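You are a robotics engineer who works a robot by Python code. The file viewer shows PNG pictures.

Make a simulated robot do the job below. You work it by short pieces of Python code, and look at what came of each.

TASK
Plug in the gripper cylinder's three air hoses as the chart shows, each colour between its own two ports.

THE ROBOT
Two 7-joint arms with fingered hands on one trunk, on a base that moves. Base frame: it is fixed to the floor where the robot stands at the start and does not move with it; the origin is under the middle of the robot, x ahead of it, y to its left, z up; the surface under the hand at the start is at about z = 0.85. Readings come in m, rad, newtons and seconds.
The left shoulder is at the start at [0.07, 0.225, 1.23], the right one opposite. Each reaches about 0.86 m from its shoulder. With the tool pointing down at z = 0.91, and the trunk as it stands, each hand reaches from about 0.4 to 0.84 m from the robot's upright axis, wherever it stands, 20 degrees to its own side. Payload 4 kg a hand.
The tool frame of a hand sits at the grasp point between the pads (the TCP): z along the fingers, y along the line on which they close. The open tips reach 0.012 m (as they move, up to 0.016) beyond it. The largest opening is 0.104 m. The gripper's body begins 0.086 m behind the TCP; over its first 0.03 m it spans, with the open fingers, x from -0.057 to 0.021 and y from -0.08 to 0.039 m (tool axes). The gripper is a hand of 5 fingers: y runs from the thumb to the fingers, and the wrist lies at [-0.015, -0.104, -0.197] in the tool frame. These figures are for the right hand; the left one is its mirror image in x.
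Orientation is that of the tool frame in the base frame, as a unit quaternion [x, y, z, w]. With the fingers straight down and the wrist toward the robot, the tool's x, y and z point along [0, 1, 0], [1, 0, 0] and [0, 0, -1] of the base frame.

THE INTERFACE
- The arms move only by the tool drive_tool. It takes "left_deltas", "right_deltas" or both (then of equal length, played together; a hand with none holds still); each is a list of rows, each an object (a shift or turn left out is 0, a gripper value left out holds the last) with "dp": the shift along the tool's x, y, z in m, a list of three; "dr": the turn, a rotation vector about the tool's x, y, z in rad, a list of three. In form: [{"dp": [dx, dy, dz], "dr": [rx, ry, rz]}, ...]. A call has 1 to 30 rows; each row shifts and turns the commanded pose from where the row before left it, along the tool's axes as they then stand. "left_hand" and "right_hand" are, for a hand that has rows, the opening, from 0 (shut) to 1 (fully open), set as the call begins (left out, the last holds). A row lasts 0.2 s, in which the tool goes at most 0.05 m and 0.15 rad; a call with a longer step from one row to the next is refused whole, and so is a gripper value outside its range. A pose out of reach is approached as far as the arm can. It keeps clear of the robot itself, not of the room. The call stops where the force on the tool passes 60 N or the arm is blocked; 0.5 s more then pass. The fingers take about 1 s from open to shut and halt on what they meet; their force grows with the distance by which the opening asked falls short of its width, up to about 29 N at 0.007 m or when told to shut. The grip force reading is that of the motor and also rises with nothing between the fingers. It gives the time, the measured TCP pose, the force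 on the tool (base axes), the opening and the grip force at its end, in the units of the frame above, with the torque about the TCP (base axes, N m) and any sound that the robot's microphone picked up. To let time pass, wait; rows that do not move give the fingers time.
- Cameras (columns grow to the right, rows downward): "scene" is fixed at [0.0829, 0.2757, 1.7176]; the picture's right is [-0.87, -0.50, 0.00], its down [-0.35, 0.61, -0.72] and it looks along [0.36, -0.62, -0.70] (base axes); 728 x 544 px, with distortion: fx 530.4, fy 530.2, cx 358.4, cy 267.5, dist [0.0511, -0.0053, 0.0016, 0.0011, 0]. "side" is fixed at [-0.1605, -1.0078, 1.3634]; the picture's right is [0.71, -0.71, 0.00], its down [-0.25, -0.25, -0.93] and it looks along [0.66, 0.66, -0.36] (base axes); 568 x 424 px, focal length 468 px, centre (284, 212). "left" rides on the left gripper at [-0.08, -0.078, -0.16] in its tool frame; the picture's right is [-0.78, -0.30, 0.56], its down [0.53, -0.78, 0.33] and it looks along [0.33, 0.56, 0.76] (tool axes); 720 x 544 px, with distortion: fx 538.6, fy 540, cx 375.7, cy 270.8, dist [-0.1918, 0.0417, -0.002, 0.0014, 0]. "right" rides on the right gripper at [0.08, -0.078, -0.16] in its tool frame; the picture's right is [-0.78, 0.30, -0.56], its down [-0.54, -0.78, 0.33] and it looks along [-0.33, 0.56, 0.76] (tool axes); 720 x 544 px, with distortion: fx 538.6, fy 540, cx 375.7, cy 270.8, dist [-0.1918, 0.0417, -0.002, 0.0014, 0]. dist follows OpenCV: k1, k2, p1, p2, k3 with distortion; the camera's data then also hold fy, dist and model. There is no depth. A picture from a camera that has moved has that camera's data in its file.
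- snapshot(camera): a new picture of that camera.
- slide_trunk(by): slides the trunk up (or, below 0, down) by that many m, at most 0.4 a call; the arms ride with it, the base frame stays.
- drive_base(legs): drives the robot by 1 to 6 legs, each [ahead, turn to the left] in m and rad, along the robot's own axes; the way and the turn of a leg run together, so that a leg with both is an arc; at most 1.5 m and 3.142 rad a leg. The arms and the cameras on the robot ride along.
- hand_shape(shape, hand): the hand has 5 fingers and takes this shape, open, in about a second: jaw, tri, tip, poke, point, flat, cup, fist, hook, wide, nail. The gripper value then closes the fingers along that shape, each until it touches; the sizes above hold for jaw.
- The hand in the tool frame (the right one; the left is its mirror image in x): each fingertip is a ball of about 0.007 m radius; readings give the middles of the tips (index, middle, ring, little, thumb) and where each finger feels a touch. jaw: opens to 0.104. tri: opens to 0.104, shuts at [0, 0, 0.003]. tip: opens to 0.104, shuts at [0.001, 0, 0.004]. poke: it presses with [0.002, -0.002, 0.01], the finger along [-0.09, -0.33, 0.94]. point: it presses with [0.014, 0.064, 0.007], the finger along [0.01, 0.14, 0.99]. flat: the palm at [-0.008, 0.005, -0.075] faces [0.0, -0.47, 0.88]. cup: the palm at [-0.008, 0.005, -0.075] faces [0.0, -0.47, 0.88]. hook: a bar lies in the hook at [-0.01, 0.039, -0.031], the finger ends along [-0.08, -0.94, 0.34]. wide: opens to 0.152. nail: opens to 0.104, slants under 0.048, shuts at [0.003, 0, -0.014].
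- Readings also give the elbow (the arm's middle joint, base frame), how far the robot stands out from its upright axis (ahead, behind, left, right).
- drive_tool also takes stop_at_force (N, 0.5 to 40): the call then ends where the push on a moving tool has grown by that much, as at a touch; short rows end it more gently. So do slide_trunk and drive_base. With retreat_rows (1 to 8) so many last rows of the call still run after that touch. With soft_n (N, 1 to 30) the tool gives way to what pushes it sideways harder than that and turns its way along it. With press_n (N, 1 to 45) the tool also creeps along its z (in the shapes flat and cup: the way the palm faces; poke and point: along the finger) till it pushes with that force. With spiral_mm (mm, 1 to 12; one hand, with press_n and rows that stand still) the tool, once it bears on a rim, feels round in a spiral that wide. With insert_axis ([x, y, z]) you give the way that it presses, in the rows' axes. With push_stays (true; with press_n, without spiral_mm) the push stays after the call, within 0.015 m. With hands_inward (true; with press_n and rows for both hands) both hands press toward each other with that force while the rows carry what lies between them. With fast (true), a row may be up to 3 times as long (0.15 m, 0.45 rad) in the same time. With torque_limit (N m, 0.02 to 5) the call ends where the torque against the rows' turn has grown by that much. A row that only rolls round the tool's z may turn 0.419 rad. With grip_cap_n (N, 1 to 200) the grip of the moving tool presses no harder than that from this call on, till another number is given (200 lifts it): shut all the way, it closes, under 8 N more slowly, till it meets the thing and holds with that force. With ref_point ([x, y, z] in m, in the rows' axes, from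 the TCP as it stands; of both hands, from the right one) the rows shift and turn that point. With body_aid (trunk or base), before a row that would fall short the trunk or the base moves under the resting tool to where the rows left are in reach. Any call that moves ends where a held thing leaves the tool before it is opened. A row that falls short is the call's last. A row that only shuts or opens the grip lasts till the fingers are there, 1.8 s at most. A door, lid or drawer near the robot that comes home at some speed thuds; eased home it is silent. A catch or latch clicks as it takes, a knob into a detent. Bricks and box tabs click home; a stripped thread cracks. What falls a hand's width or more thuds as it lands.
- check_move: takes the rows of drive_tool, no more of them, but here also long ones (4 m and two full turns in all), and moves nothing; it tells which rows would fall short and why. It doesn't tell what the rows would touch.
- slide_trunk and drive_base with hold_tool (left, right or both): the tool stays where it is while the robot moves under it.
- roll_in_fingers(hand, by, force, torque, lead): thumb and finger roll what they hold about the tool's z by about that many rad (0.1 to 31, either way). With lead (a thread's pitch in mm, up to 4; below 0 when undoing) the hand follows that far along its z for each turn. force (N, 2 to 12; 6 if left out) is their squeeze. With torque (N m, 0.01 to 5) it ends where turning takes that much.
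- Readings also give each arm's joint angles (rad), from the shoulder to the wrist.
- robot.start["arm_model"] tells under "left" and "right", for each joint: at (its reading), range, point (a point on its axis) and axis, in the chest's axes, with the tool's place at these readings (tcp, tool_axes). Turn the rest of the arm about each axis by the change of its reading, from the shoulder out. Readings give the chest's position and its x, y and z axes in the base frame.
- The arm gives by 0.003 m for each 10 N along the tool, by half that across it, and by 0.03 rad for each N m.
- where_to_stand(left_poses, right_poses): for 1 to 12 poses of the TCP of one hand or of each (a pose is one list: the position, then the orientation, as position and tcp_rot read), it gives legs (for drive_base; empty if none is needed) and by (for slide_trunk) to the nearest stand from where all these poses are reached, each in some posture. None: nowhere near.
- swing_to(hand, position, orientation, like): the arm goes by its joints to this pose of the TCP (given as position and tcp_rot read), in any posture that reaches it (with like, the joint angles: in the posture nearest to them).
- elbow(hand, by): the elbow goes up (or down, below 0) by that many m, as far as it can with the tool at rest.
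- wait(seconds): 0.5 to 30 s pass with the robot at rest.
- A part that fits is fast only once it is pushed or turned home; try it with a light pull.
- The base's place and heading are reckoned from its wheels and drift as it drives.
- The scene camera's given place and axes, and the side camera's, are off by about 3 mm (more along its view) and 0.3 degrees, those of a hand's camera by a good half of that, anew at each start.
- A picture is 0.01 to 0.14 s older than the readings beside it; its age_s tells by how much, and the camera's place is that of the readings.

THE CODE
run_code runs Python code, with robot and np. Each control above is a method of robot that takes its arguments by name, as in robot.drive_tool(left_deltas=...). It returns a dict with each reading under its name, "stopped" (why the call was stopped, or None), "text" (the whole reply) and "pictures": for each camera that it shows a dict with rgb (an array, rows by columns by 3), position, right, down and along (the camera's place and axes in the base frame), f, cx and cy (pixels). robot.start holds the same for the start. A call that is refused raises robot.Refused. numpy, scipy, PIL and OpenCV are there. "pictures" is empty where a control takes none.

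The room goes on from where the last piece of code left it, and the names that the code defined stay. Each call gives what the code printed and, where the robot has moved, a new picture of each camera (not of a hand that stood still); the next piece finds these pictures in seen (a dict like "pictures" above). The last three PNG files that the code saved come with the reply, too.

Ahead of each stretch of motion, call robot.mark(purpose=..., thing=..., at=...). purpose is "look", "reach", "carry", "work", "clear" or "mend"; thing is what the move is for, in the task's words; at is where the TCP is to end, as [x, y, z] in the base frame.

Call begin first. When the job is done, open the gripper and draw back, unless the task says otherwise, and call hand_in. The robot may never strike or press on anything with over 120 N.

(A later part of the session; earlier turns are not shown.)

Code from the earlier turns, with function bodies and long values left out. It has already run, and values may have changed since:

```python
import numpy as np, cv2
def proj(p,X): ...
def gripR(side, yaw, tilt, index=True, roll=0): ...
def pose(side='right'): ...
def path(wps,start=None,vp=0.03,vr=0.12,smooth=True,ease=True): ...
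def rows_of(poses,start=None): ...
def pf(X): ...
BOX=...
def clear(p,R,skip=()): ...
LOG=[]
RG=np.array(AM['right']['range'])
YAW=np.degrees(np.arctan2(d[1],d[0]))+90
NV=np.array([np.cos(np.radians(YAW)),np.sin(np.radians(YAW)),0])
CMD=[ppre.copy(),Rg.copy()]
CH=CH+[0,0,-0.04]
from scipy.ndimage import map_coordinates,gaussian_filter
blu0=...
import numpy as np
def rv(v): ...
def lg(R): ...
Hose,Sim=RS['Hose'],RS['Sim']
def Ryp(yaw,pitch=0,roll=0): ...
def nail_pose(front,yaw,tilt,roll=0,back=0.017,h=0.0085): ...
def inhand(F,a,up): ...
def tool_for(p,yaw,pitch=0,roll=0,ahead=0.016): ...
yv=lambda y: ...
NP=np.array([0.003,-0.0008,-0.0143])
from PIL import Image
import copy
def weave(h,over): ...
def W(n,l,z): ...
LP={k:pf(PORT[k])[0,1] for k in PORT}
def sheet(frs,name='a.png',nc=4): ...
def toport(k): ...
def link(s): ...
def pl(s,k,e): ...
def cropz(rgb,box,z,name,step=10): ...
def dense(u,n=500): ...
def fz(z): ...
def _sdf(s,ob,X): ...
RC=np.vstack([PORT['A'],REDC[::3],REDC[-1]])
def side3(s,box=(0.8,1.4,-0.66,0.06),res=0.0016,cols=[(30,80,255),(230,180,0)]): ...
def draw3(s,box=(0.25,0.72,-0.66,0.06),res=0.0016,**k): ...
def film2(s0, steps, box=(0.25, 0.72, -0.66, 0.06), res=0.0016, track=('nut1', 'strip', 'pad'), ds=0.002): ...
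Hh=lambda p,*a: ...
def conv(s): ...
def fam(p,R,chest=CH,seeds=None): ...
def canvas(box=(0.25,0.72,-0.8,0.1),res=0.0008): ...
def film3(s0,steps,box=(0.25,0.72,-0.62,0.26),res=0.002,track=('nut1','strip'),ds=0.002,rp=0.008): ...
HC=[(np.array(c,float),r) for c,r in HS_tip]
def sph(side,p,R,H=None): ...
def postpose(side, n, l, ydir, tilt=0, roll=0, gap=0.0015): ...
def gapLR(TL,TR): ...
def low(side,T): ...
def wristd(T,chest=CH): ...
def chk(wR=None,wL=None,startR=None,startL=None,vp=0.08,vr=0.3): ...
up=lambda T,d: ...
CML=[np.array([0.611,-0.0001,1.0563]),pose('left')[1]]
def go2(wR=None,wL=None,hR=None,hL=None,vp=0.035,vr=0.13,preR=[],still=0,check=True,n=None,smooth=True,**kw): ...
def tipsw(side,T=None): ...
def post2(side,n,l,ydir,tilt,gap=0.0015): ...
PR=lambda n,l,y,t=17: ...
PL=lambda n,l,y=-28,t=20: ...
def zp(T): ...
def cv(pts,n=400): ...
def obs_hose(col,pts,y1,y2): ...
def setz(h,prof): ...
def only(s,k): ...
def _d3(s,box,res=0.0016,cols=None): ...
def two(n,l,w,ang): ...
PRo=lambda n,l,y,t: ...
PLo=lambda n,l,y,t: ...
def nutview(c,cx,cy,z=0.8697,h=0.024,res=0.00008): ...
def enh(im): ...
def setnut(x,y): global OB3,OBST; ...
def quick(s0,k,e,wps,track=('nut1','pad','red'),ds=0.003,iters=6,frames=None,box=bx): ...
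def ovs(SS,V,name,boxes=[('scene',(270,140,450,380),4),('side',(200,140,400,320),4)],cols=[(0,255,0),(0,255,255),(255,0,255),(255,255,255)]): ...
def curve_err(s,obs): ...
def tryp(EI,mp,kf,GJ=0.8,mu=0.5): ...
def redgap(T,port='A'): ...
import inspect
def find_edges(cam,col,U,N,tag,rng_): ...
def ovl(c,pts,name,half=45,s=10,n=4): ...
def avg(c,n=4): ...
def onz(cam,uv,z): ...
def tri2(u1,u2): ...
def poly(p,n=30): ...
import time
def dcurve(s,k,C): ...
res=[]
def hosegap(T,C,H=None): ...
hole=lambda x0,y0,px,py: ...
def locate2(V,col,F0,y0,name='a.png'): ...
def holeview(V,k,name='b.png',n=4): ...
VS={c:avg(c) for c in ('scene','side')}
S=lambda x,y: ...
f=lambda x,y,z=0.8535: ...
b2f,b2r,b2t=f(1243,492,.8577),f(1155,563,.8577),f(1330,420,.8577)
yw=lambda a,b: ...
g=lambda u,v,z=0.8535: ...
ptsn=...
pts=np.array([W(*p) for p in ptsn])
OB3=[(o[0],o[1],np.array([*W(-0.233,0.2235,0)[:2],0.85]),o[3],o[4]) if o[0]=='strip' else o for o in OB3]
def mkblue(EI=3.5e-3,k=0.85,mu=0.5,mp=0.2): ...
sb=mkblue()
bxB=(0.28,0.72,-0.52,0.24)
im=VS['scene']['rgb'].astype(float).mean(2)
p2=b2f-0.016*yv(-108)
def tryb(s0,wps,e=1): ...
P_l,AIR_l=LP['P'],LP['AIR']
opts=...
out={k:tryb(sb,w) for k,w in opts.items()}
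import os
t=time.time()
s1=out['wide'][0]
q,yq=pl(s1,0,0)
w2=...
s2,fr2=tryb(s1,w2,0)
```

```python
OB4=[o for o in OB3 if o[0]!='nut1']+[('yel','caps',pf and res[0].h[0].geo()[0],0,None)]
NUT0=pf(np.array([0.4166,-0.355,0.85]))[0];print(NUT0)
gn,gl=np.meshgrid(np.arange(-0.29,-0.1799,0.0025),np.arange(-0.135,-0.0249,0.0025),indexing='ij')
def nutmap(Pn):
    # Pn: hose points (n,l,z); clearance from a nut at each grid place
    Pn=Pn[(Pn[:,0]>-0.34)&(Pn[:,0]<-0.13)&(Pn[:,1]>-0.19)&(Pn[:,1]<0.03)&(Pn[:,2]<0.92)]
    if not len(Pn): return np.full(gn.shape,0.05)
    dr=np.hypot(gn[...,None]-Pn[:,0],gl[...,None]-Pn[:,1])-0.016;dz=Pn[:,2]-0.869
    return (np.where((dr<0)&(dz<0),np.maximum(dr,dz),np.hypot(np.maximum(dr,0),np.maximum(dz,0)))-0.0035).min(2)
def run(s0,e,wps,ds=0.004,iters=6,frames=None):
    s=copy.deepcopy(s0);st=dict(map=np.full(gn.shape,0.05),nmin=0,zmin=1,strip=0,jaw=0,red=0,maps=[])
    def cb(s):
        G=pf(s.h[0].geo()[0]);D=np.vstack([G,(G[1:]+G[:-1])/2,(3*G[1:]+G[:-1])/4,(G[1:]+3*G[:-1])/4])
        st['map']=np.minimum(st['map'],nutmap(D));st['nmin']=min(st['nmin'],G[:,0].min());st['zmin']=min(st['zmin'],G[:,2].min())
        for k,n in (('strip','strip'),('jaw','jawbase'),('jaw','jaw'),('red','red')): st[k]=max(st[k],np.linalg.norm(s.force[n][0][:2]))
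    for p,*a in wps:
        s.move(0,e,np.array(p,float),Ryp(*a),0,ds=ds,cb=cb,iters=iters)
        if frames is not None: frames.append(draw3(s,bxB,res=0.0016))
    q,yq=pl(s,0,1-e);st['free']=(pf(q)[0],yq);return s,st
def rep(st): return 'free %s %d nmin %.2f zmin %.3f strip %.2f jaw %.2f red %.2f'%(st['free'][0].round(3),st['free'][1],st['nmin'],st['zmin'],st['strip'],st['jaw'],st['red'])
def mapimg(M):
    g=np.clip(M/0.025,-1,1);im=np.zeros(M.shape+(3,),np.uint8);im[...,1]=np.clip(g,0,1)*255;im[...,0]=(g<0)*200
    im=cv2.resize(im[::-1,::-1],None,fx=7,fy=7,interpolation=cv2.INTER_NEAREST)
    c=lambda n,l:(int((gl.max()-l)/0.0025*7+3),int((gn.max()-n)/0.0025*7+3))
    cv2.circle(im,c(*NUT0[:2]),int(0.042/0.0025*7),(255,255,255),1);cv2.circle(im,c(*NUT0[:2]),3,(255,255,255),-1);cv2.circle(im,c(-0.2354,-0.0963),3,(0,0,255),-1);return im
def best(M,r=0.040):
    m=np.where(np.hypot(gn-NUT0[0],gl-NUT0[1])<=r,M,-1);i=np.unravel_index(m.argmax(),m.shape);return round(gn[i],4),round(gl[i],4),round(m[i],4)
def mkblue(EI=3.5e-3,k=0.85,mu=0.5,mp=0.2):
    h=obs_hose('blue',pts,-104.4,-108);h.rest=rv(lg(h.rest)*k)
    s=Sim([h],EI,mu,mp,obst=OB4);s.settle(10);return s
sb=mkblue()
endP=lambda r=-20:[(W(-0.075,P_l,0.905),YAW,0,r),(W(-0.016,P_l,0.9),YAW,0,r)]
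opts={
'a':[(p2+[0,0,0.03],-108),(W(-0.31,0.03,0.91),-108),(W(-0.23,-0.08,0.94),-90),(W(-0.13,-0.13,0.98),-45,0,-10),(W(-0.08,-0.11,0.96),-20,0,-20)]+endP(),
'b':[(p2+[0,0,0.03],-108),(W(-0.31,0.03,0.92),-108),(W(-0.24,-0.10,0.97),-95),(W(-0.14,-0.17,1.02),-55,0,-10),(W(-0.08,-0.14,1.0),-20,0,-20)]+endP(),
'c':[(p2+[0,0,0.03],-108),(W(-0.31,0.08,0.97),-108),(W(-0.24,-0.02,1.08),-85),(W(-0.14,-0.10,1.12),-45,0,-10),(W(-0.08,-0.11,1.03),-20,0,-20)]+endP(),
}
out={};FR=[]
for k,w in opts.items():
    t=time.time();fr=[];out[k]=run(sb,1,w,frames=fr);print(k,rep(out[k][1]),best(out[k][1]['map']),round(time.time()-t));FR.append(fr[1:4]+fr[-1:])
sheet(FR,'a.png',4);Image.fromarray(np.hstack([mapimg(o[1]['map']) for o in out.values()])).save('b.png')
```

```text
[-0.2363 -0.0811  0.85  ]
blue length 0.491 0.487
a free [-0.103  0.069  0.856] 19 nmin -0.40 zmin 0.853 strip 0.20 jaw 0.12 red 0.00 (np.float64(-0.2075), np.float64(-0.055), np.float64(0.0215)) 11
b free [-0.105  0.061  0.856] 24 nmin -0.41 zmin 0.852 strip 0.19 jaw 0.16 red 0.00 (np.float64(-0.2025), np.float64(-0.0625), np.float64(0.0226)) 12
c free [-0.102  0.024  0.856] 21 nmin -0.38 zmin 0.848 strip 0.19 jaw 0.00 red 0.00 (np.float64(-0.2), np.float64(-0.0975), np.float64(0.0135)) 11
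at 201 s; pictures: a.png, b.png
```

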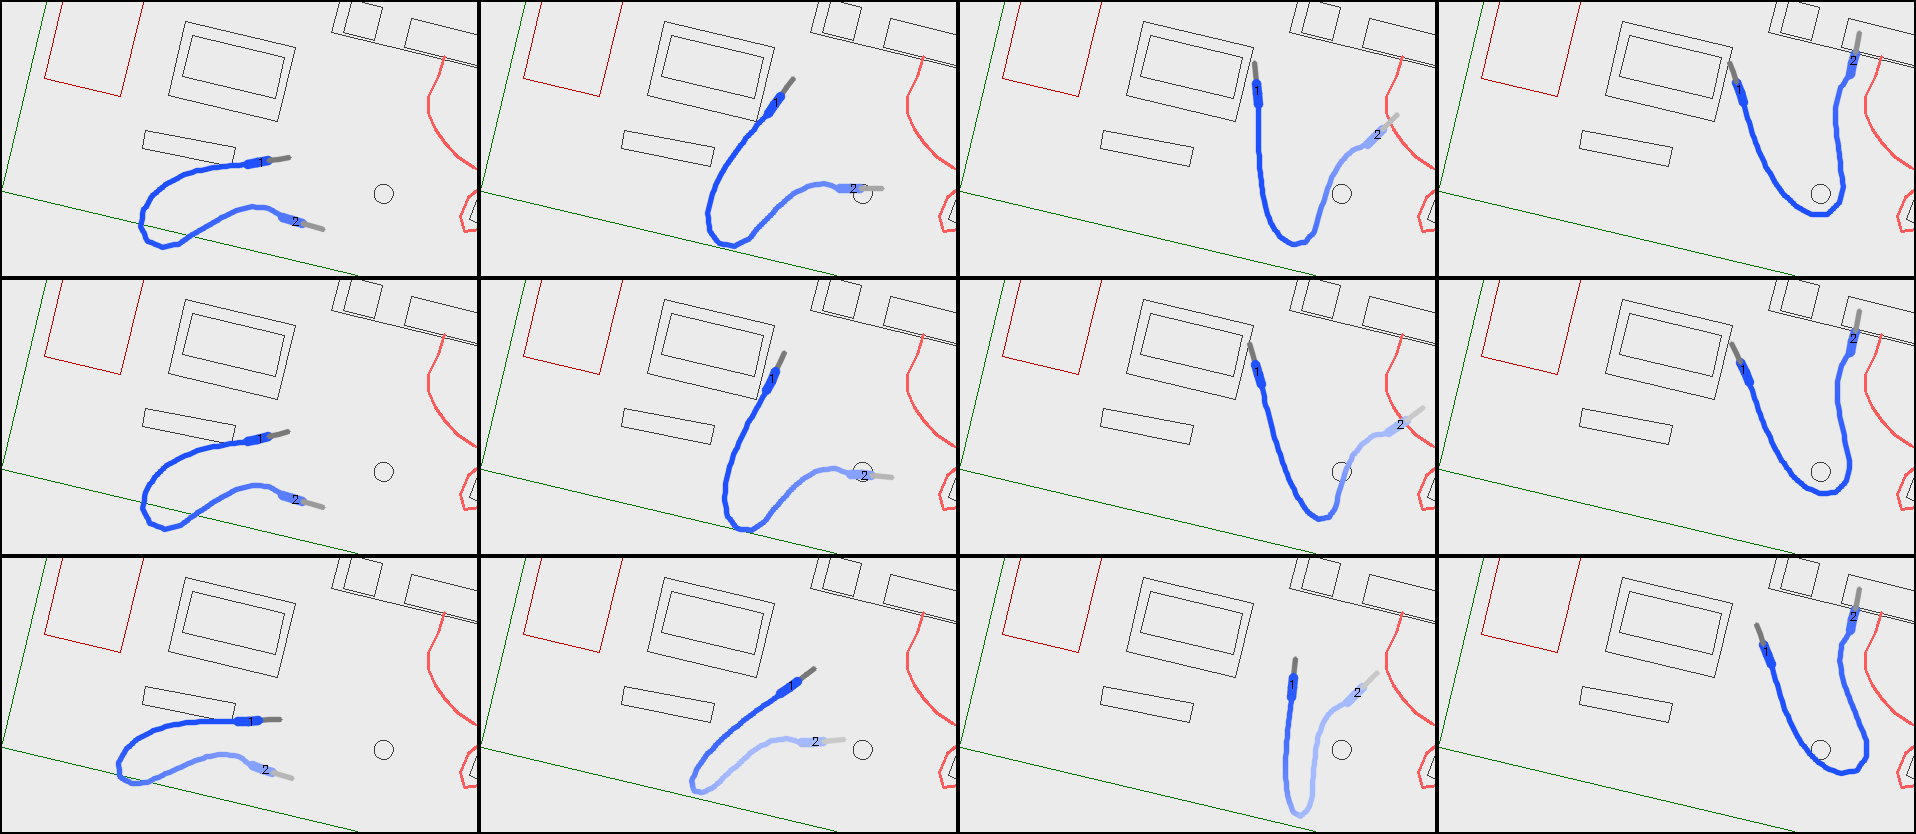

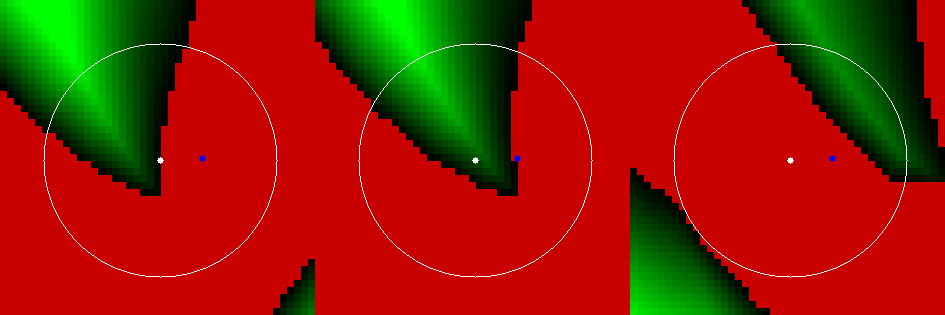

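```python
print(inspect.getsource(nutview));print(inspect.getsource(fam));print(HC);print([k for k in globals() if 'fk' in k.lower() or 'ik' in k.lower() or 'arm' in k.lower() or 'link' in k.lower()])
def nutfit(c0):
    # silhouette overlay of the nut in both fixed cameras
    out=[]
    for c in ('scene','side'):
        cam=VS[c];u=proj(cam,[c0[0],c0[1],0.86]);x0,y0=(u-15).astype(int);g=cv2.resize(cam['rgb'][y0:y0+30,x0:x0+30],None,fx=20,fy=20,interpolation=cv2.INTER_CUBIC)
        for z in (0.85,0.869):
            for t in np.radians(0.5+18+36*np.arange(10)):
                q=proj(cam,[c0[0]+0.016*np.cos(t),c0[1]+0.016*np.sin(t),z]);cv2.circle(g,tuple(int(v) for v in np.round((q-[x0,y0]+.5)*20-.5)),3,(0,255,0),-1)
        q=proj(cam,[c0[0],c0[1],0.869]);cv2.circle(g,tuple(int(v) for v in np.round((q-[x0,y0]+.5)*20-.5)),3,(0,255,255),-1);out.append(g)
    Image.fromarray(np.hstack(out)).save('a.png')
nutfit((0.414,-0.370))
def Rdown(yd): y=yv(yd);z=np.array([0,0,-1.]);return np.array([np.cross(y,z),y,z]).T
print(CML)
for yd in (-71.5,-107.5):
    wl=[(np.array([0.42,-0.05,1.0]),Rdown(-13+(yd+13)*.5)),(np.array([0.414,-0.33,0.96]),Rdown(yd)),(np.array([0.414,-0.37,0.90]),Rdown(yd)),(np.array([0.414,-0.37,0.866]),Rdown(yd))]
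    chk(wL=wl)
```

```text
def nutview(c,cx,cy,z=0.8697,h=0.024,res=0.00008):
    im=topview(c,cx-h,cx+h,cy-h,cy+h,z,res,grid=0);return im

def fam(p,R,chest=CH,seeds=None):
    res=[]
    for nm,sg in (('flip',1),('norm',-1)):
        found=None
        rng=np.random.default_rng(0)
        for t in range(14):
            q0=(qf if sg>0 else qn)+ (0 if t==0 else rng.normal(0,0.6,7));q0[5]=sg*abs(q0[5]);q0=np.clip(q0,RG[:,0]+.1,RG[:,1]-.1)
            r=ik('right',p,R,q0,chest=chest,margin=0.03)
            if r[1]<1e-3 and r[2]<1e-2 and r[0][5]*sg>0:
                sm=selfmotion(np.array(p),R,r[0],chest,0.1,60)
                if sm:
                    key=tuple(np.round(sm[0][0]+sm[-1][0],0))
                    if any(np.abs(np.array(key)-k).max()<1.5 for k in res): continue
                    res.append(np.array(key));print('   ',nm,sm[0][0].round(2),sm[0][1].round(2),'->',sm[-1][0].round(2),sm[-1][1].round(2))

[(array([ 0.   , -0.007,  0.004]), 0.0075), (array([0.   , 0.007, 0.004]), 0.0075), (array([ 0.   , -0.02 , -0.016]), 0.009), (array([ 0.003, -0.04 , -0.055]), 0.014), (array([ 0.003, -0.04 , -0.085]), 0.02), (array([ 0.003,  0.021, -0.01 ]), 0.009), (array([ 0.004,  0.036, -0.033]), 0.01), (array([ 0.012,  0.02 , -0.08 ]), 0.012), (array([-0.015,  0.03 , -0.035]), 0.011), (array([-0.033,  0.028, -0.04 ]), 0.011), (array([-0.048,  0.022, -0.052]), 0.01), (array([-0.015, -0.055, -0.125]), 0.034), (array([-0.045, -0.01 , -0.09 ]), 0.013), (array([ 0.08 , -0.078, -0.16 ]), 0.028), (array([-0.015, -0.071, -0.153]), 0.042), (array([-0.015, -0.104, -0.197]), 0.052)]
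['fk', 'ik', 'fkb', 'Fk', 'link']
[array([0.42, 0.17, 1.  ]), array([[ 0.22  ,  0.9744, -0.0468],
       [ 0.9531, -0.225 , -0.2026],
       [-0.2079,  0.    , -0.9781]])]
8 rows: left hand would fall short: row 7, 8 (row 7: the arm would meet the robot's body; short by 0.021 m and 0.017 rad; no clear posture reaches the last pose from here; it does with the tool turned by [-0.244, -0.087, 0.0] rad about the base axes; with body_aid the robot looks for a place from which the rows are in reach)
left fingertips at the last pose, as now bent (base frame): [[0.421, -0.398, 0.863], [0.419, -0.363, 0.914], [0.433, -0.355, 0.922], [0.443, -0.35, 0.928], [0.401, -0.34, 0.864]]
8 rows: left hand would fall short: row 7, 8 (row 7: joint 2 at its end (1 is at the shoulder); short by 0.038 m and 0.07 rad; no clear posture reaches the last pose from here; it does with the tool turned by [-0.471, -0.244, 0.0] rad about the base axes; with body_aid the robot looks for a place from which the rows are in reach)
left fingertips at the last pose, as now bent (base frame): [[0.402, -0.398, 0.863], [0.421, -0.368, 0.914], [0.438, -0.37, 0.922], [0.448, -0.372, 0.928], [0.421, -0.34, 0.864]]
at 201 s; pictures: scene, side, a.png
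```

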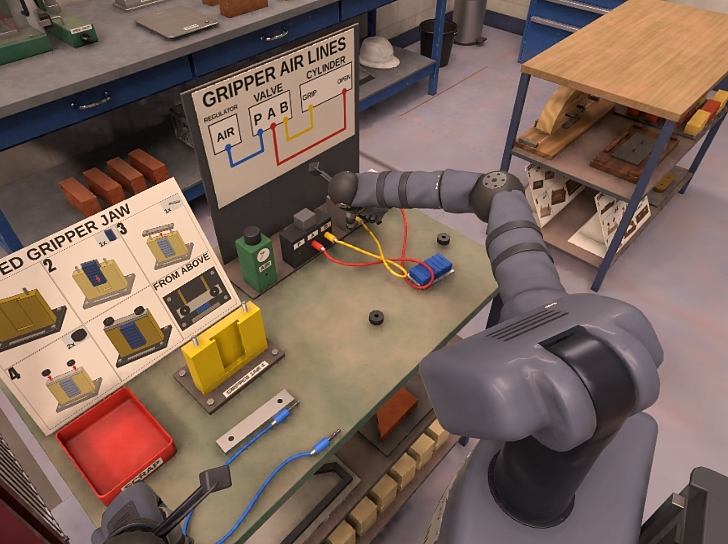

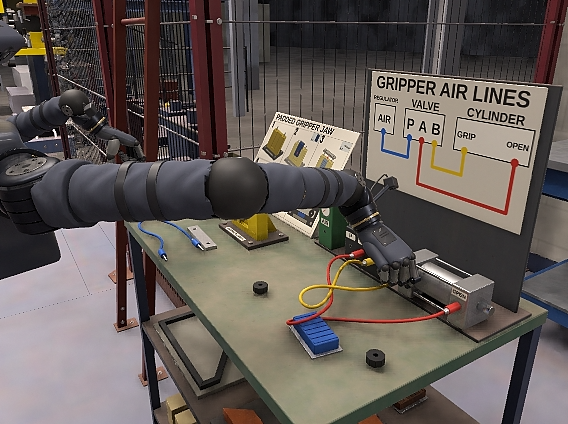

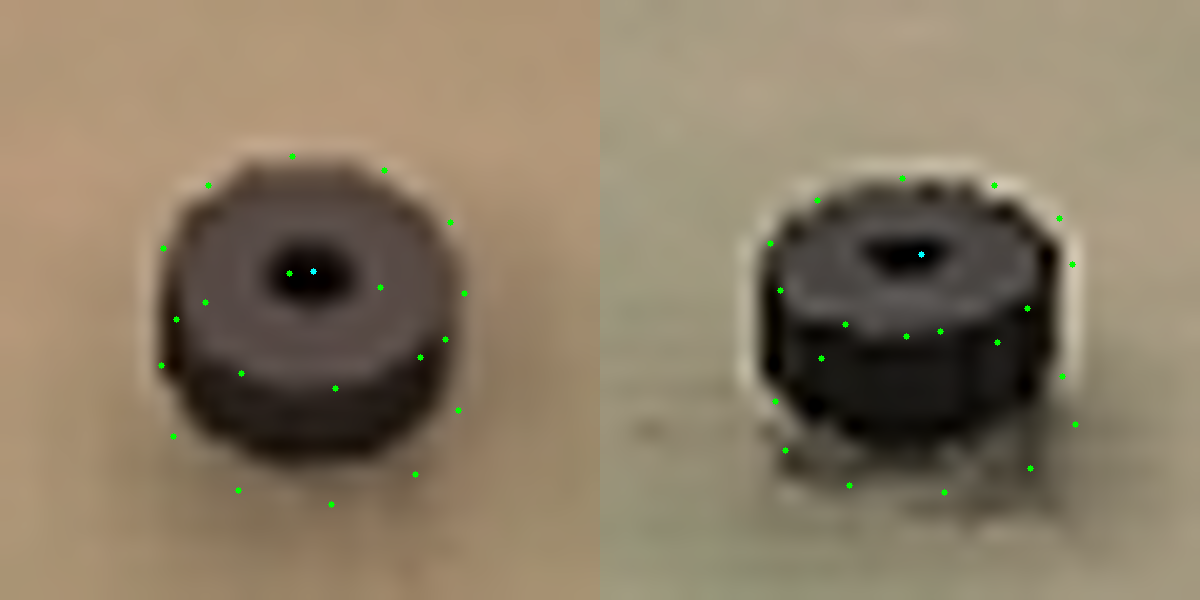

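```python
def tl(x,y,yd,lean=0,z=0.866):
    R=Rdown(yd)@rv([0,np.radians(lean),0]);return (np.array([x,y,z]),R)
def test(side,wps):
    st=pose(side);ps=path(wps,start=st,vp=0.05,vr=0.2,ease=False);c=robot.check_move(**{side+'_deltas':rows_of(ps,st)})['text'];return c.split('\n')[0][:260]
pl_=W(-0.270,-0.075,0)
for nm,(x,y) in (('pick',(0.414,-0.369)),('place',pl_[:2]),('in',W(-0.21,-0.085,0)[:2])):
    for yd in (-71.5,-35.5,0.5,36.5):
        for lean in (-20,0,20):
            T=tl(x,y,yd,lean);w=[(np.array([0.44,-0.08,1.0]),Rdown(-13+(yd+13)*.5)),(T[0]+[0,0.02,0.08],T[1]),T]
            c=test('left',w);print(nm,yd,lean,c[:150])
```

```text
pick -71.5 -20 left hand would fall short: row 12, 13 (row 12: the arm would meet the robot's body; short by 0.033 m and 0.035 rad; no clear posture reaches the last
pick -71.5 0 left hand would fall short: row 11, 12, 13 (row 11: the arm would meet the robot's body; short by 0.007 m and 0.017 rad; no clear posture reaches the 
pick -71.5 20 left hand would fall short: row 11, 12, 13 (row 11: the arm would meet the robot's body; short by 0.032 m and 0.07 rad; no clear posture reaches the l
pick -35.5 -20 left hand would fall short: row 12, 13 (row 12: the arm would meet the robot's body; short by 0.01 m and 0.0 rad; no clear posture reaches the last po
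pick -35.5 0 left hand would fall short: row 11, 12, 13 (row 11: the arm would meet the robot's body; short by 0.044 m and 0.035 rad; no clear posture reaches the 
pick -35.5 20 left hand would fall short: row 10, 11, 12, 13 (row 10: the arm would meet the robot's body; short by 0.042 m and 0.07 rad; no clear posture reaches t
pick 0.5 -20 left hand would fall short: row 11, 12, 13 (row 11: the arm would meet the robot's body; short by 0.044 m and 0.052 rad; no clear posture reaches the 
pick 0.5 0 left hand would fall short: row 9, 10, 11, 12, 13 (row 9: the arm would meet the robot's body; short by 0.009 m and 0.0 rad; no clear posture reaches 
pick 0.5 20 left hand would fall short: row 9, 10, 11, 12, 13 (row 9: the arm would meet the robot's body; short by 0.042 m and 0.052 rad; no clear posture reache
pick 36.5 -20 left hand would fall short: row 9, 10, 11, 12, 13 (row 9: the arm would meet the robot's body; short by 0.032 m and 0.07 rad; no clear posture reaches
pick 36.5 0 left hand would fall short: row 8, 9, 10, 11, 12, 13 (row 8: the arm would meet the robot's body; short by 0.01 m and 0.017 rad; no clear posture reac
pick 36.5 20 left hand would fall short: row 8, 9, 10, 11, 12, 13 (row 8: the arm would meet the robot's body; short by 0.029 m and 0.052 rad; no clear posture rea
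place -71.5 -20 every row is in reach
place -71.5 0 left hand would fall short: row 12 (row 12: the arm would meet the robot's body; short by 0.045 m and 0.0 rad; no clear posture reaches the last pose 
place -71.5 20 left hand would fall short: row 10, 11, 12 (row 10: the arm would meet the robot's body; short by 0.004 m and 0.017 rad; no clear posture reaches the 
place -35.5 -20 every row is in reach
place -35.5 0 left hand would fall short: row 10, 11, 12 (row 10: the arm would meet the robot's body; short by 0.015 m and 0.017 rad; no clear posture reaches the 
place -35.5 20 left hand would fall short: row 9, 10, 11, 12 (row 9: the arm would meet the robot's body; short by 0.017 m and 0.035 rad; no clear posture reaches th
place 0.5 -20 left hand would fall short: row 10, 11, 12 (row 10: the arm would meet the robot's body; short by 0.018 m and 0.017 rad; no clear posture reaches the 
place 0.5 0 left hand would fall short: row 9, 10, 11, 12 (row 9: the arm would meet the robot's body; short by 0.027 m and 0.017 rad; no clear posture reaches th
place 0.5 20 left hand would fall short: row 8, 9, 10, 11, 12 (row 8: the arm would meet the robot's body; short by 0.012 m and 0.017 rad; no clear posture reaches
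place 36.5 -20 left hand would fall short: row 9, 10, 11, 12 (row 9: the arm would meet the robot's body; short by 0.049 m and 0.105 rad; no clear posture reaches th
place 36.5 0 left hand would fall short: row 8, 9, 10, 11, 12 (row 8: the arm would meet the robot's body; short by 0.025 m and 0.035 rad; no clear posture reaches
place 36.5 20 left hand would fall short: row 8, 9, 10, 11, 12 (row 8: the arm would meet the robot's body; short by 0.046 m and 0.105 rad; no clear posture reaches
in -71.5 -20 left hand would fall short: row 12, 13 (row 12: the arm would meet the robot's body; short by 0.04 m and 0.035 rad; no clear posture reaches the last 
in -71.5 0 left hand would fall short: row 11, 12, 13 (row 11: the arm would meet the robot's body; short by 0.007 m and 0.017 rad; no clear posture reaches the 
in -71.5 20 left hand would fall short: row 11, 12, 13 (row 11: the arm would meet the robot's body; short by 0.026 m and 0.052 rad; no clear posture reaches the 
in -35.5 -20 left hand would fall short: row 12, 13 (row 12: the arm would meet the robot's body; short by 0.005 m and 0.0 rad; no clear posture reaches the last p
in -35.5 0 left hand would fall short: row 11, 12, 13 (row 11: the arm would meet the robot's body; short by 0.038 m and 0.035 rad; no clear posture reaches the 
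in -35.5 20 left hand would fall short: row 10, 11, 12, 13 (row 10: the arm would meet the robot's body; short by 0.038 m and 0.052 rad; no clear posture reaches 
in 0.5 -20 left hand would fall short: row 11, 12, 13 (row 11: the arm would meet the robot's body; short by 0.038 m and 0.052 rad; no clear posture reaches the 
in 0.5 0 left hand would fall short: row 10, 11, 12, 13 (row 10: the arm would meet the robot's body; short by 0.046 m and 0.017 rad; no clear posture reaches 
in 0.5 20 left hand would fall short: row 9, 10, 11, 12, 13 (row 9: the arm would meet the robot's body; short by 0.038 m and 0.052 rad; no clear posture reache
in 36.5 -20 left hand would fall short: row 9, 10, 11, 12, 13 (row 9: the arm would meet the robot's body; short by 0.023 m and 0.052 rad; no clear posture reache
in 36.5 0 left hand would fall short: row 8, 9, 10, 11, 12, 13 (row 8: the arm would meet the robot's body; short by 0.007 m and 0.017 rad; no clear posture rea
in 36.5 20 left hand would fall short: row 8, 9, 10, 11, 12, 13 (row 8: the arm would meet the robot's body; short by 0.023 m and 0.052 rad; no clear posture rea
at 201 s; pictures: scene, side
```

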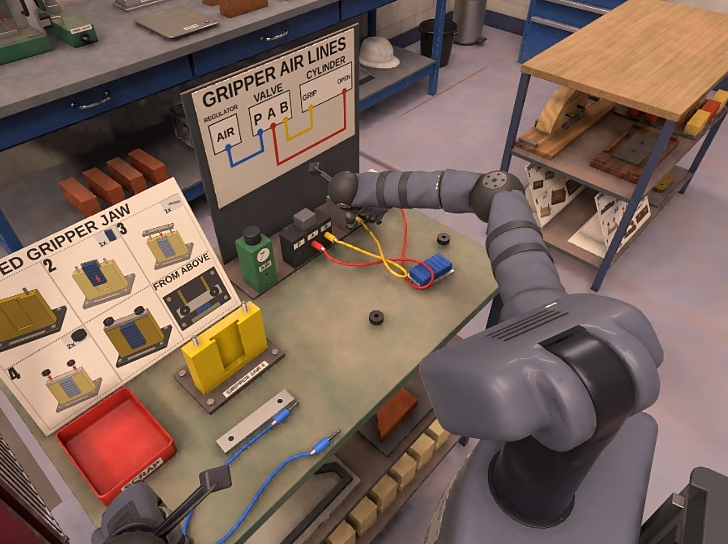

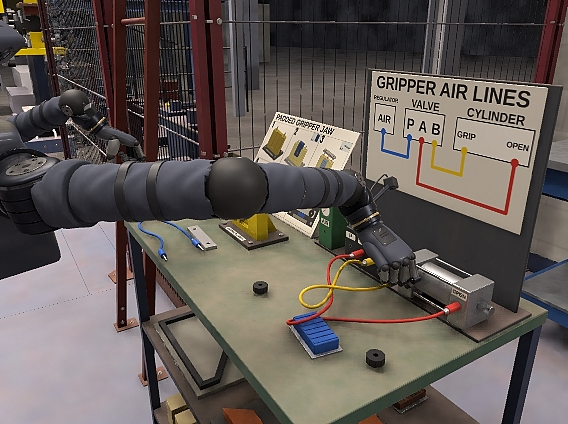

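```python
seen_=set()
for r in LOG:
    if r['right_shape']=='nail':
        k=round(r['right_opening'],3)
        if k not in seen_: seen_.add(k);print(k,r['right_gripper_force'],r['right_fingertips'][0],r['right_fingertips'][4])
print(NP)
def nut_pose(xy,psi,tilt=6,z=0.8635,m=np.array([0.0015,0.0,-0.0143])):
    R=gripR('right',psi,tilt,True,0);return np.array([xy[0],xy[1],z])-R@m,R
NUT=np.array([0.4145,-0.369]);TMP=W(-0.322,-0.215,0)[:2]
T0=(CMD[0]+0.002*NV,CMD[1]);zt=CMD[1][:,2]
Tn=nut_pose(NUT,-17.5);Tt=nut_pose(TMP,-17.5)
YEL=res[0].h[0].geo()[0]
w1=[(T0[0]-0.025*zt-0.004*NV,T0[1]),(W(-0.08,-0.25,0.955),gripR('right',YAW,10,True,0)),(W(-0.19,-0.14,0.945),Tn[1]),up(Tn,0.042)]
for T_ in path(w1,start=T0,vp=0.03,vr=0.12)+[Tn,Tt]: print(pf(T_[0])[0].round(3),clear(*T_)[:2],hosegap(T_,RC),hosegap(T_,YEL),round(wristd(T_),3))
Tb=nail_pose(b2f,-108,14,0,back=0.020)
w2=[up(Tn,0),up(Tn,0.02),up(Tt,0.02),Tt,up(Tt,0.05),(np.array([0.36,-0.27,0.93]),gripR('right',-62,10,True,0)),up(Tb,0.06),up(Tb,0.04),Tb]
print(test('right',w1));chk(w1+w2)
print([round(wristd(T_),3) for T_ in path(w2,start=w1[-1],vp=0.05,vr=0.2)])
```

```text
0.031 5.5 [0.0018, 0.0214, -0.0142] [0.0024, -0.0238, -0.0147]
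0.022 0.0 [0.0031, 0.0183, -0.0135] [0.0022, -0.019, -0.0156]
0.011 6.5 [0.0046, 0.0109, -0.0141] [0.0038, -0.0139, -0.0157]
0.01 6.5 [0.0033, 0.0116, -0.0124] [0.0024, -0.0148, -0.0151]
0.009 11.3 [0.0028, 0.0111, -0.0142] [0.0027, -0.0125, -0.0164]
0.008 14.7 [0.003, 0.0109, -0.0126] [0.0014, -0.0135, -0.0156]
0.007 29.1 [0.003, 0.0109, -0.0126] [-0.0007, -0.0117, -0.0163]
0.027 0.0 [0.0017, 0.0207, -0.0144] [0.0021, -0.0206, -0.0158]
0.025 0.0 [0.0022, 0.0211, -0.0132] [0.0025, -0.0203, -0.0157]
0.006 28.7 [0.0044, 0.0104, -0.0135] [-0.0023, -0.0125, -0.0163]
0.024 0.0 [0.0033, 0.0199, -0.0128] [0.0018, -0.0196, -0.0157]
0.091 0.1 [0.0003, 0.0569, 0.0025] [-0.0003, -0.0578, 0.0018]
0.023 0.1 [0.0023, 0.0195, -0.0126] [0.0018, -0.0201, -0.0151]
0.026 0.0 [0.0034, 0.0199, -0.0139] [0.003, -0.0201, -0.0145]
[ 0.003  -0.0008 -0.0143]
[-0.024 -0.272  0.898] [('cyl', (0.017, 5)), ('valve', (0.031, 2))] (0.0691, 9) (0.0133, 0) 0.537
[-0.039 -0.267  0.919] [('cyl', (0.032, 5)), ('valve', (0.04, 2))] (0.0803, 2) (0.0277, 1) 0.522
[-0.059 -0.259  0.937] [('cyl', (0.053, 1)), ('valve', (0.057, 2))] (0.0858, 2) (0.0439, 1) 0.505
[-0.079 -0.248  0.951] [('cyl', (0.076, 1)), ('valve', (0.079, 2))] (0.0896, 2) (0.0575, 1) 0.488
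[-0.099 -0.231  0.953] [('valve', (0.096, 0)), ('cyl', (0.096, 1))] (0.0796, 2) (0.0592, 1) 0.469
[-0.119 -0.211  0.951] [('table', (0.109, 1)), ('valve', (0.114, 0))] (0.0708, 0) (0.0584, 1) 0.449
[-0.139 -0.191  0.95 ] [('table', (0.107, 1)), ('valve', (0.133, 0))] (0.0665, 0) (0.0589, 1) 0.43
[-0.159 -0.171  0.948] [('table', (0.105, 1)), ('knob', (0.144, 13))] (0.0656, 1) (0.0613, 1) 0.412
[-0.179 -0.151  0.945] [('table', (0.103, 1)), ('knob', (0.146, 13))] (0.0725, 1) (0.0655, 5) 0.395
[-0.197 -0.133  0.936] [('table', (0.093, 1)), ('card', (0.145, 13))] (0.0772, 5) (0.0649, 5) 0.379
[-0.212 -0.118  0.918] [('table', (0.076, 0)), ('card', (0.147, 13))] (0.0816, 5) (0.0641, 5) 0.364
[-0.228 -0.103  0.9  ] [('table', (0.057, 0)), ('jaw', (0.134, 13))] (0.0931, 5) (0.0726, 5) 0.351
[-0.235 -0.095  0.891] [('table', (0.048, 0)), ('jaw', (0.125, 13))] (0.0956, 5) (0.0766, 6) 0.345
[-0.235 -0.095  0.849] [('table', (0.006, 0)), ('jaw', (0.111, 13))] (0.0725, 6) (0.064, 6) 0.351
[-0.322 -0.215  0.849] [('table', (0.006, 0)), ('sol', (0.236, 13))] (0.0473, 1) (0.1024, 0) 0.274
every row is in reach
15 rows: right hand would fall short: row 9, 13, 14, 15 (row 9: joint 6 at its end (1 is at the shoulder); short by 0.038 m and 0.122 rad; another posture of the arm reaches the last pose; with body_aid the robot looks for a place from which the rows are in reach)
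right fingertips at the last pose, as now bent (base frame): [[0.35, -0.067, 0.858], [0.368, -0.049, 0.899], [0.375, -0.032, 0.902], [0.38, -0.02, 0.903], [0.372, -0.07, 0.858]]
[np.float64(0.347), np.float64(0.339), np.float64(0.313), np.float64(0.288), np.float64(0.274), np.float64(0.269), np.float64(0.268), np.float64(0.282), np.float64(0.305), np.float64(0.334), np.float64(0.363), np.float64(0.387), np.float64(0.409), np.float64(0.429), np.float64(0.446), np.float64(0.454), np.float64(0.458)]
at 201 s; pictures: scene, side
```

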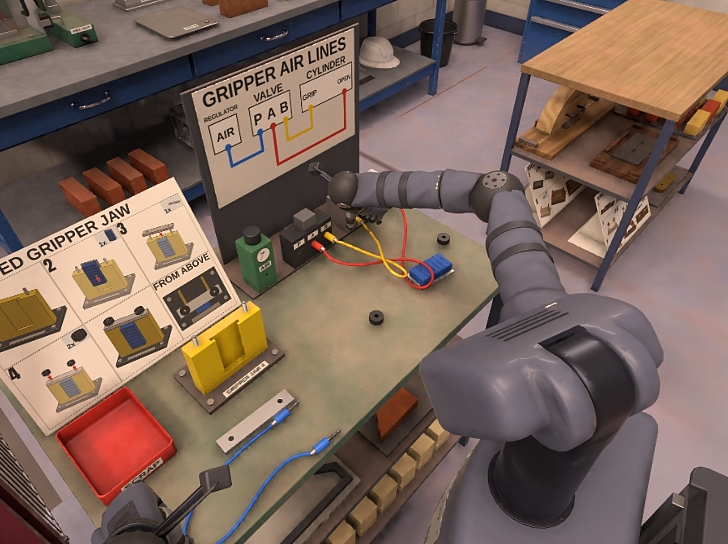

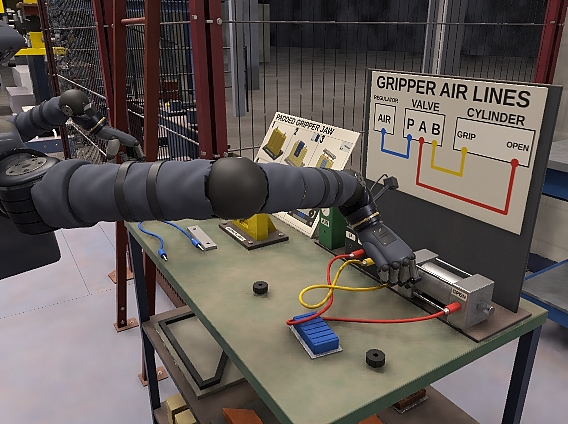

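```python
print(RG,CH,LOG[-1]['right_joint angles'])
for nm,T_ in (('nut',Tn),('tmp',Tt),('B2',Tb),('B2 t5',nail_pose(b2f,-108,5,0,back=0.02)),('B2 t22',nail_pose(b2f,-108,22,0,back=0.02))):
    print(nm);fam(*T_)
```

```text
[[-1.1519  2.9671]
 [-0.4014  2.5656]
 [-2.5656  2.5656]
 [ 0.0349  2.5133]
 [-2.8623  2.8623]
 [-2.0071  2.0071]
 [-3.002   3.002 ]] [0.0005 0.0002 1.1182] [1.81, 1.045, -2.093, 1.251, -2.035, 1.41, -1.011]
nut
    flip [ 2.13  0.87 -2.53  2.11 -1.72  1.58 -0.12] [ 0.27 -0.47  1.22] -> [ 1.48  1.1  -1.71  2.11 -1.97  2.01 -0.24] [ 0.24 -0.51  1.1 ]
    norm [ 1.97  0.98 -2.31  2.11  1.34 -1.73  3.  ] [ 0.26 -0.49  1.18] -> [ 1.51  1.1  -1.75  2.11  1.18 -1.99  2.91] [ 0.24 -0.51  1.1 ]
    norm [ 0.46 -0.39  0.4   2.11 -1.27 -1.85  0.89] [ 0.22 -0.1   0.85] -> [ 0.42 -0.29  0.32  2.11 -1.2  -1.96  0.93] [ 0.22 -0.14  0.84]
tmp
    flip [ 2.28  1.66 -2.55  2.38 -2.21  1.95 -0.51] [ 0.07 -0.55  1.09] -> [-0.54  2.54 -0.32  2.38 -1.88  0.93 -0.01] [ 0.22 -0.42  1.34]
    norm [ 0.51 -0.37  0.85  2.38 -1.08 -1.66  0.46] [ 0.23 -0.12  0.85] -> [ 0.27 -0.1   0.62  2.38 -0.91 -1.98  0.67] [ 0.17 -0.2   0.8 ]
    norm [ 2.22  1.66 -2.5   2.38  0.93 -1.94  2.64] [ 0.07 -0.55  1.1 ] -> [-0.41  2.2  -0.24  2.38  1.2  -1.28  2.99] [ 0.16 -0.49  1.29]
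B2
    flip [ 2.07  0.   -2.55  1.68 -0.23  1.15  1.05] [ 0.37 -0.21  1.26] -> [ 1.08  0.35 -1.21  1.68 -1.33  1.97  1.81] [ 0.35 -0.32  0.97]
    norm [ 2.05  0.04 -2.51  1.68  2.86 -1.16 -2.05] [ 0.37 -0.22  1.26] -> [ 1.08  0.35 -1.21  1.68  1.82 -1.96 -1.33] [ 0.35 -0.32  0.98]
B2 t5
    flip [ 2.09  0.1  -2.53  1.76 -0.24  1.04  0.95] [ 0.36 -0.25  1.27] -> [ 0.94  0.36 -1.01  1.76 -1.43  2.    1.75] [ 0.33 -0.33  0.94]
    norm [ 2.06  0.15 -2.48  1.76  2.83 -1.06 -2.13] [ 0.37 -0.26  1.26] -> [ 0.97  0.38 -1.06  1.76  1.75 -1.96 -1.4 ] [ 0.33 -0.33  0.95]
B2 t22
    flip [ 2.02 -0.04 -2.52  1.6  -0.29  1.27  1.18] [ 0.37 -0.2   1.25] -> [ 1.16  0.3  -1.33  1.6  -1.26  1.98  1.86] [ 0.37 -0.3   0.99]
    norm [ 2.   -0.01 -2.48  1.6   2.81 -1.28 -1.93] [ 0.38 -0.21  1.24] -> [ 1.17  0.3  -1.34  1.6   1.89 -1.97 -1.28] [ 0.37 -0.3   1.  ]
at 201 s; pictures: none, as the robot has not moved
```

```python
def test(side,wps,vp=0.05,vr=0.2,n=330):
    st=pose(side);ps=path(wps,start=st,vp=vp,vr=vr,ease=False,smooth=False)
    while len(ps)>30: vp*=1.1;vr*=1.1;ps=path(wps,start=st,vp=vp,vr=vr,ease=False,smooth=False)
    c=robot.check_move(**{side+'_deltas':rows_of(ps,st)})['text'];return '%d rows: '%len(ps)+c.split('\n')[0][:n]
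toB=lambda T:[(np.array([0.38,-0.25,0.94]),gripR('right',-62,10,True,0)),up(T,0.07),T]
print('nut',test('right',w1[1:]+[Tn]))
print('nut->B2',test('right',w1[1:]+[Tn]+toB(Tb)))
for tilt in (5,10):
    print('nut->B2',tilt,test('right',w1[1:]+[Tn]+toB(nail_pose(b2f,-108,tilt,0,back=0.02))))
for (n_,l_),psi,tilt in (((-0.322,-0.215),-17.5,6),((-0.322,-0.215),16.5,6),((-0.322,-0.215),-17.5,-5),((-0.322,-0.215),-50,0),((-0.33,-0.30),-17.5,0),((-0.33,-0.30),16.5,0)):
    T_=nut_pose(W(n_,l_,0)[:2],psi,tilt);print(n_,l_,psi,tilt,round(wristd(T_),3),test('right',w1[1:]+[Tn,up(T_,0.02),T_]))
```

```text
nut 8 rows: every row is in reach
nut->B2 17 rows: every row is in reach
nut->B2 5 17 rows: every row is in reach
nut->B2 10 17 rows: every row is in reach
-0.322 -0.215 -17.5 6 0.274 12 rows: every row is in reach
-0.322 -0.215 16.5 6 0.238 12 rows: every row is in reach
-0.322 -0.215 -17.5 -5 0.307 12 rows: every row is in reach
-0.322 -0.215 -50 0 0.349 12 rows: every row is in reach
-0.33 -0.3 -17.5 0 0.318 13 rows: every row is in reach
-0.33 -0.3 16.5 0 0.286 13 rows: every row is in reach
at 201 s; pictures: scene, side
```

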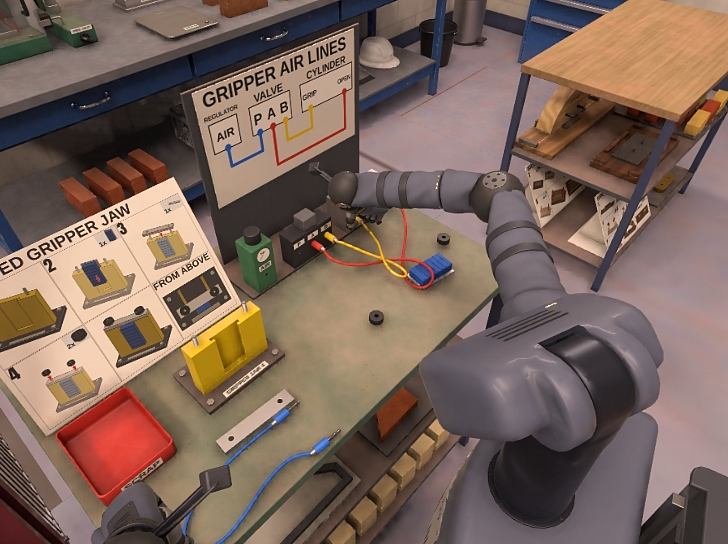

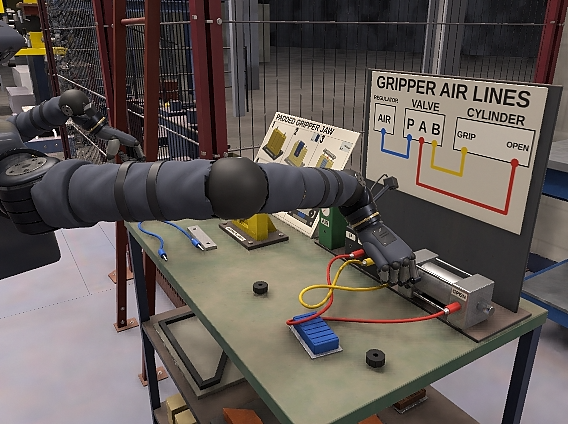

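```python
Tn=nut_pose(NUT,-53.5,2);TMP=W(-0.320,-0.210,0)[:2];Tt=nut_pose(TMP,-53.5,2)
w1=[(T0[0]-0.025*zt-0.004*NV,T0[1]),(W(-0.08,-0.25,0.955),gripR('right',YAW-4,10,True,0)),(W(-0.19,-0.14,0.945),gripR('right',-44,4,True,0)),up(Tn,0.042)]
toB=lambda T:[(np.array([0.34,-0.27,0.93]),gripR('right',-78,8,True,0)),up(T,0.07),T]
print(test('right',w1[1:]+[Tn,up(Tt,0.02),Tt,up(Tt,0.05)]+toB(Tb),n=500))
HOLD=inhand(np.array([0.0222,-0.0008,-0.0085]),np.array([0.9703,0,0.2419]),Tb[1].T@np.array([0,0,1.]))
for k,w in opts.items(): print(k,test('right',w1[2:3]+toB(Tb)+[tool_for(*a) for a in w],n=500))
for T_ in path(w1,start=T0,vp=0.03,vr=0.12)+[Tn,Tt]: print(pf(T_[0])[0].round(3),clear(*T_)[:2],hosegap(T_,RC),hosegap(T_,YEL),round(wristd(T_),3))
```

```text
22 rows: every row is in reach
a 30 rows: every row is in reach
b 29 rows: every row is in reach
c 28 rows: right hand would fall short: row 21, 22 (row 21: joint 3, 6 at its end (1 is at the shoulder); short by 0.027 m and 0.14 rad; another posture of the arm reaches the last pose; with body_aid the robot looks for a place from which the rows are in reach)
[-0.024 -0.272  0.898] [('cyl', (0.017, 5)), ('valve', (0.031, 2))] (0.0691, 9) (0.0133, 0) 0.537
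[-0.039 -0.267  0.92 ] [('cyl', (0.033, 1)), ('valve', (0.04, 2))] (0.0802, 2) (0.0278, 1) 0.524
[-0.059 -0.259  0.937] [('cyl', (0.054, 1)), ('valve', (0.056, 2))] (0.0854, 2) (0.0442, 1) 0.509
[-0.079 -0.248  0.951] [('valve', (0.076, 2)), ('cyl', (0.078, 1))] (0.0896, 2) (0.0577, 1) 0.495
[-0.1   -0.23   0.953] [('valve', (0.092, 2)), ('sol', (0.097, 2))] (0.0808, 2) (0.0594, 1) 0.483
[-0.12  -0.21   0.951] [('valve', (0.106, 2)), ('table', (0.108, 1))] (0.0717, 0) (0.0585, 1) 0.473
[-0.14 -0.19  0.95] [('table', (0.107, 1)), ('valve', (0.121, 2))] (0.0661, 0) (0.0592, 1) 0.463
[-0.16  -0.17   0.948] [('table', (0.105, 1)), ('sol', (0.136, 13))] (0.067, 1) (0.062, 1) 0.454
[-0.18  -0.15   0.945] [('table', (0.102, 1)), ('sol', (0.14, 13))] (0.0768, 1) (0.0683, 5) 0.446
[-0.197 -0.133  0.935] [('table', (0.093, 1)), ('card', (0.138, 15))] (0.0866, 1) (0.0714, 5) 0.438
[-0.213 -0.117  0.918] [('table', (0.075, 1)), ('jaw', (0.132, 15))] (0.096, 1) (0.0762, 5) 0.43
[-0.228 -0.102  0.9  ] [('table', (0.057, 1)), ('jaw', (0.115, 15))] (0.1007, 5) (0.0881, 5) 0.423
[-0.236 -0.095  0.891] [('table', (0.048, 0)), ('jaw', (0.107, 15))] (0.1038, 5) (0.0962, 5) 0.42
[-0.236 -0.095  0.849] [('table', (0.006, 0)), ('jaw', (0.084, 15))] (0.0861, 6) (0.0871, 6) 0.425
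[-0.321 -0.209  0.849] [('table', (0.006, 0)), ('valve', (0.197, 13))] (0.048, 0) (0.0755, 3) 0.35
at 201 s; pictures: scene, side
```

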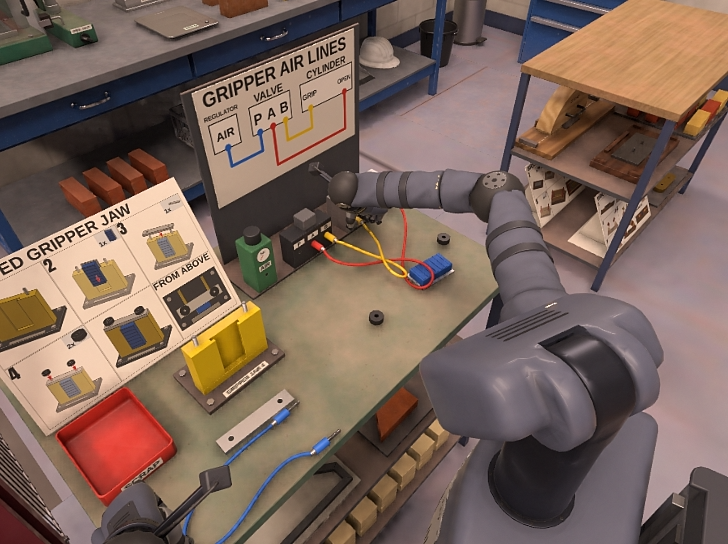

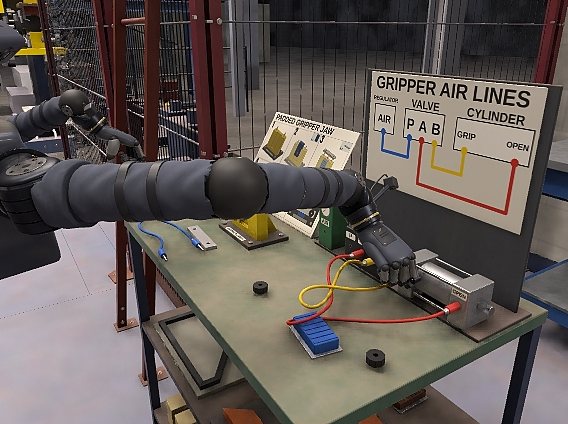

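```python
print(BOX)
def graspab(s,e=0):
    q,yq=pl(s,0,e);F=q+0.016*yv(yq);T_=nail_pose(F,yq,14,0,back=0.020)
    c=[x for x in clear(*T_,skip=('table',))][:2];G=s.h[0].geo()[0];G=G[9:] if e==0 else G[:-9]
    return c,hosegap(T_,G)[0]
def tmpgap(s): return 0
def run(s0,e,wps,ds=0.005,iters=6,frames=None):
    s=copy.deepcopy(s0);st=dict(nmin=0,zmin=1,strip=0,jaw=0,red=0,tmp=1)
    def cb(s):
        G0=s.h[0].geo()[0];G=pf(G0);st['nmin']=min(st['nmin'],G[:,0].min());st['zmin']=min(st['zmin'],G[:,2].min())
        st['tmp']=min(st['tmp'],np.linalg.norm(G0-np.r_[TMP,0.86],axis=1).min()-0.02)
        for k,n in (('strip','strip'),('jaw','jawbase'),('jaw','jaw'),('red','red')): st[k]=max(st[k],np.linalg.norm(s.force[n][0][:2]))
    for p,*a in wps:
        s.move(0,e,np.array(p,float),Ryp(*a),0,ds=ds,cb=cb,iters=iters)
        if frames is not None: frames.append(draw3(s,bxB,res=0.0016))
    q,yq=pl(s,0,1-e);st['free']=(pf(q)[0],yq);return s,st
def rep(st): return 'free %s %d nmin %.2f zmin %.3f strip %.2f jaw %.2f red %.2f tmp %.3f'%(st['free'][0].round(3),st['free'][1],st['nmin'],st['zmin'],st['strip'],st['jaw'],st['red'],st['tmp'])
L0=(p2+[0,0,0.025],-108)
opts={
'wide':[L0,(W(-0.34,0.04,0.91),-100),(W(-0.28,-0.08,0.93),-70),(W(-0.15,-0.12,0.95),-30,0,-10)]+endP(),
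'd':[L0,(W(-0.36,0.03,0.90),-115),(W(-0.33,-0.09,0.92),-95),(W(-0.24,-0.15,0.95),-55),(W(-0.13,-0.12,0.95),-25,0,-15)]+endP(),
'e':[L0,(W(-0.37,0.05,0.93),-108),(W(-0.35,-0.06,0.97),-90),(W(-0.26,-0.13,1.0),-50),(W(-0.13,-0.11,0.97),-20,0,-15)]+endP(),
'f':[L0,(W(-0.34,0.05,0.96),-108),(W(-0.29,-0.07,1.04),-95),(W(-0.19,-0.16,1.07),-60),(W(-0.09,-0.14,1.0),-25,0,-15)]+endP(),
}
out={};FR=[]
for k,w in opts.items():
    t=time.time();fr=[];out[k]=run(sb,1,w,frames=fr);print(k,rep(out[k][1]),graspab(out[k][0]),round(time.time()-t));FR.append(fr[1:4]+fr[-1:])
sheet(FR,'a.png',4)
```

```text
{'reg': ([0, -0.026, 0], [0.055, 0.026, 0.983]), 'knob': ([0.01, -0.017, 0], [0.045, 0.017, 1.006]), 'valve': ([0, -0.2, 0], [0.047, -0.075, 0.941]), 'sol': ([0.006, -0.153, 0], [0.04, -0.121, 0.97]), 'cyl': ([0, -0.412, 0], [0.065, -0.25, 0.94]), 'board': ([0.122, -0.47, 0], [0.14, 0.04, 1.3030000000000002]), 'jaw': ([-0.127, 0.108, 0], [-0.06, 0.26, 0.988]), 'card': ([0, 0.055, 0], [0.14, 0.5, 1.0930000000000002]), 'table': ([-0.38, -0.44, 0], [0.14, 0.55, 0.85])}
wide free [-0.256  0.154  0.856] 76 nmin -0.48 zmin 0.828 strip 0.41 jaw 0.00 red 0.00 tmp 0.082 ([('jaw', (0.069, 6)), ('card', (0.196, 6))], 0.1659) 7
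d free [-0.223  0.12   0.856] 62 nmin -0.48 zmin 0.827 strip 0.29 jaw 0.00 red 0.00 tmp 0.063 ([('jaw', (0.041, 6)), ('card', (0.167, 6))], 0.1598) 8
e free [-0.255  0.141  0.856] 75 nmin -0.50 zmin 0.845 strip 0.36 jaw 0.00 red 0.00 tmp 0.071 ([('jaw', (0.069, 6)), ('card', (0.196, 6))], 0.1658) 8
f free [-0.249  0.128  0.857] 71 nmin -0.48 zmin 0.852 strip 0.44 jaw 0.00 red 0.00 tmp 0.054 ([('jaw', (0.063, 6)), ('card', (0.19, 6))], 0.1656) 9
at 201 s; pictures: a.png
```

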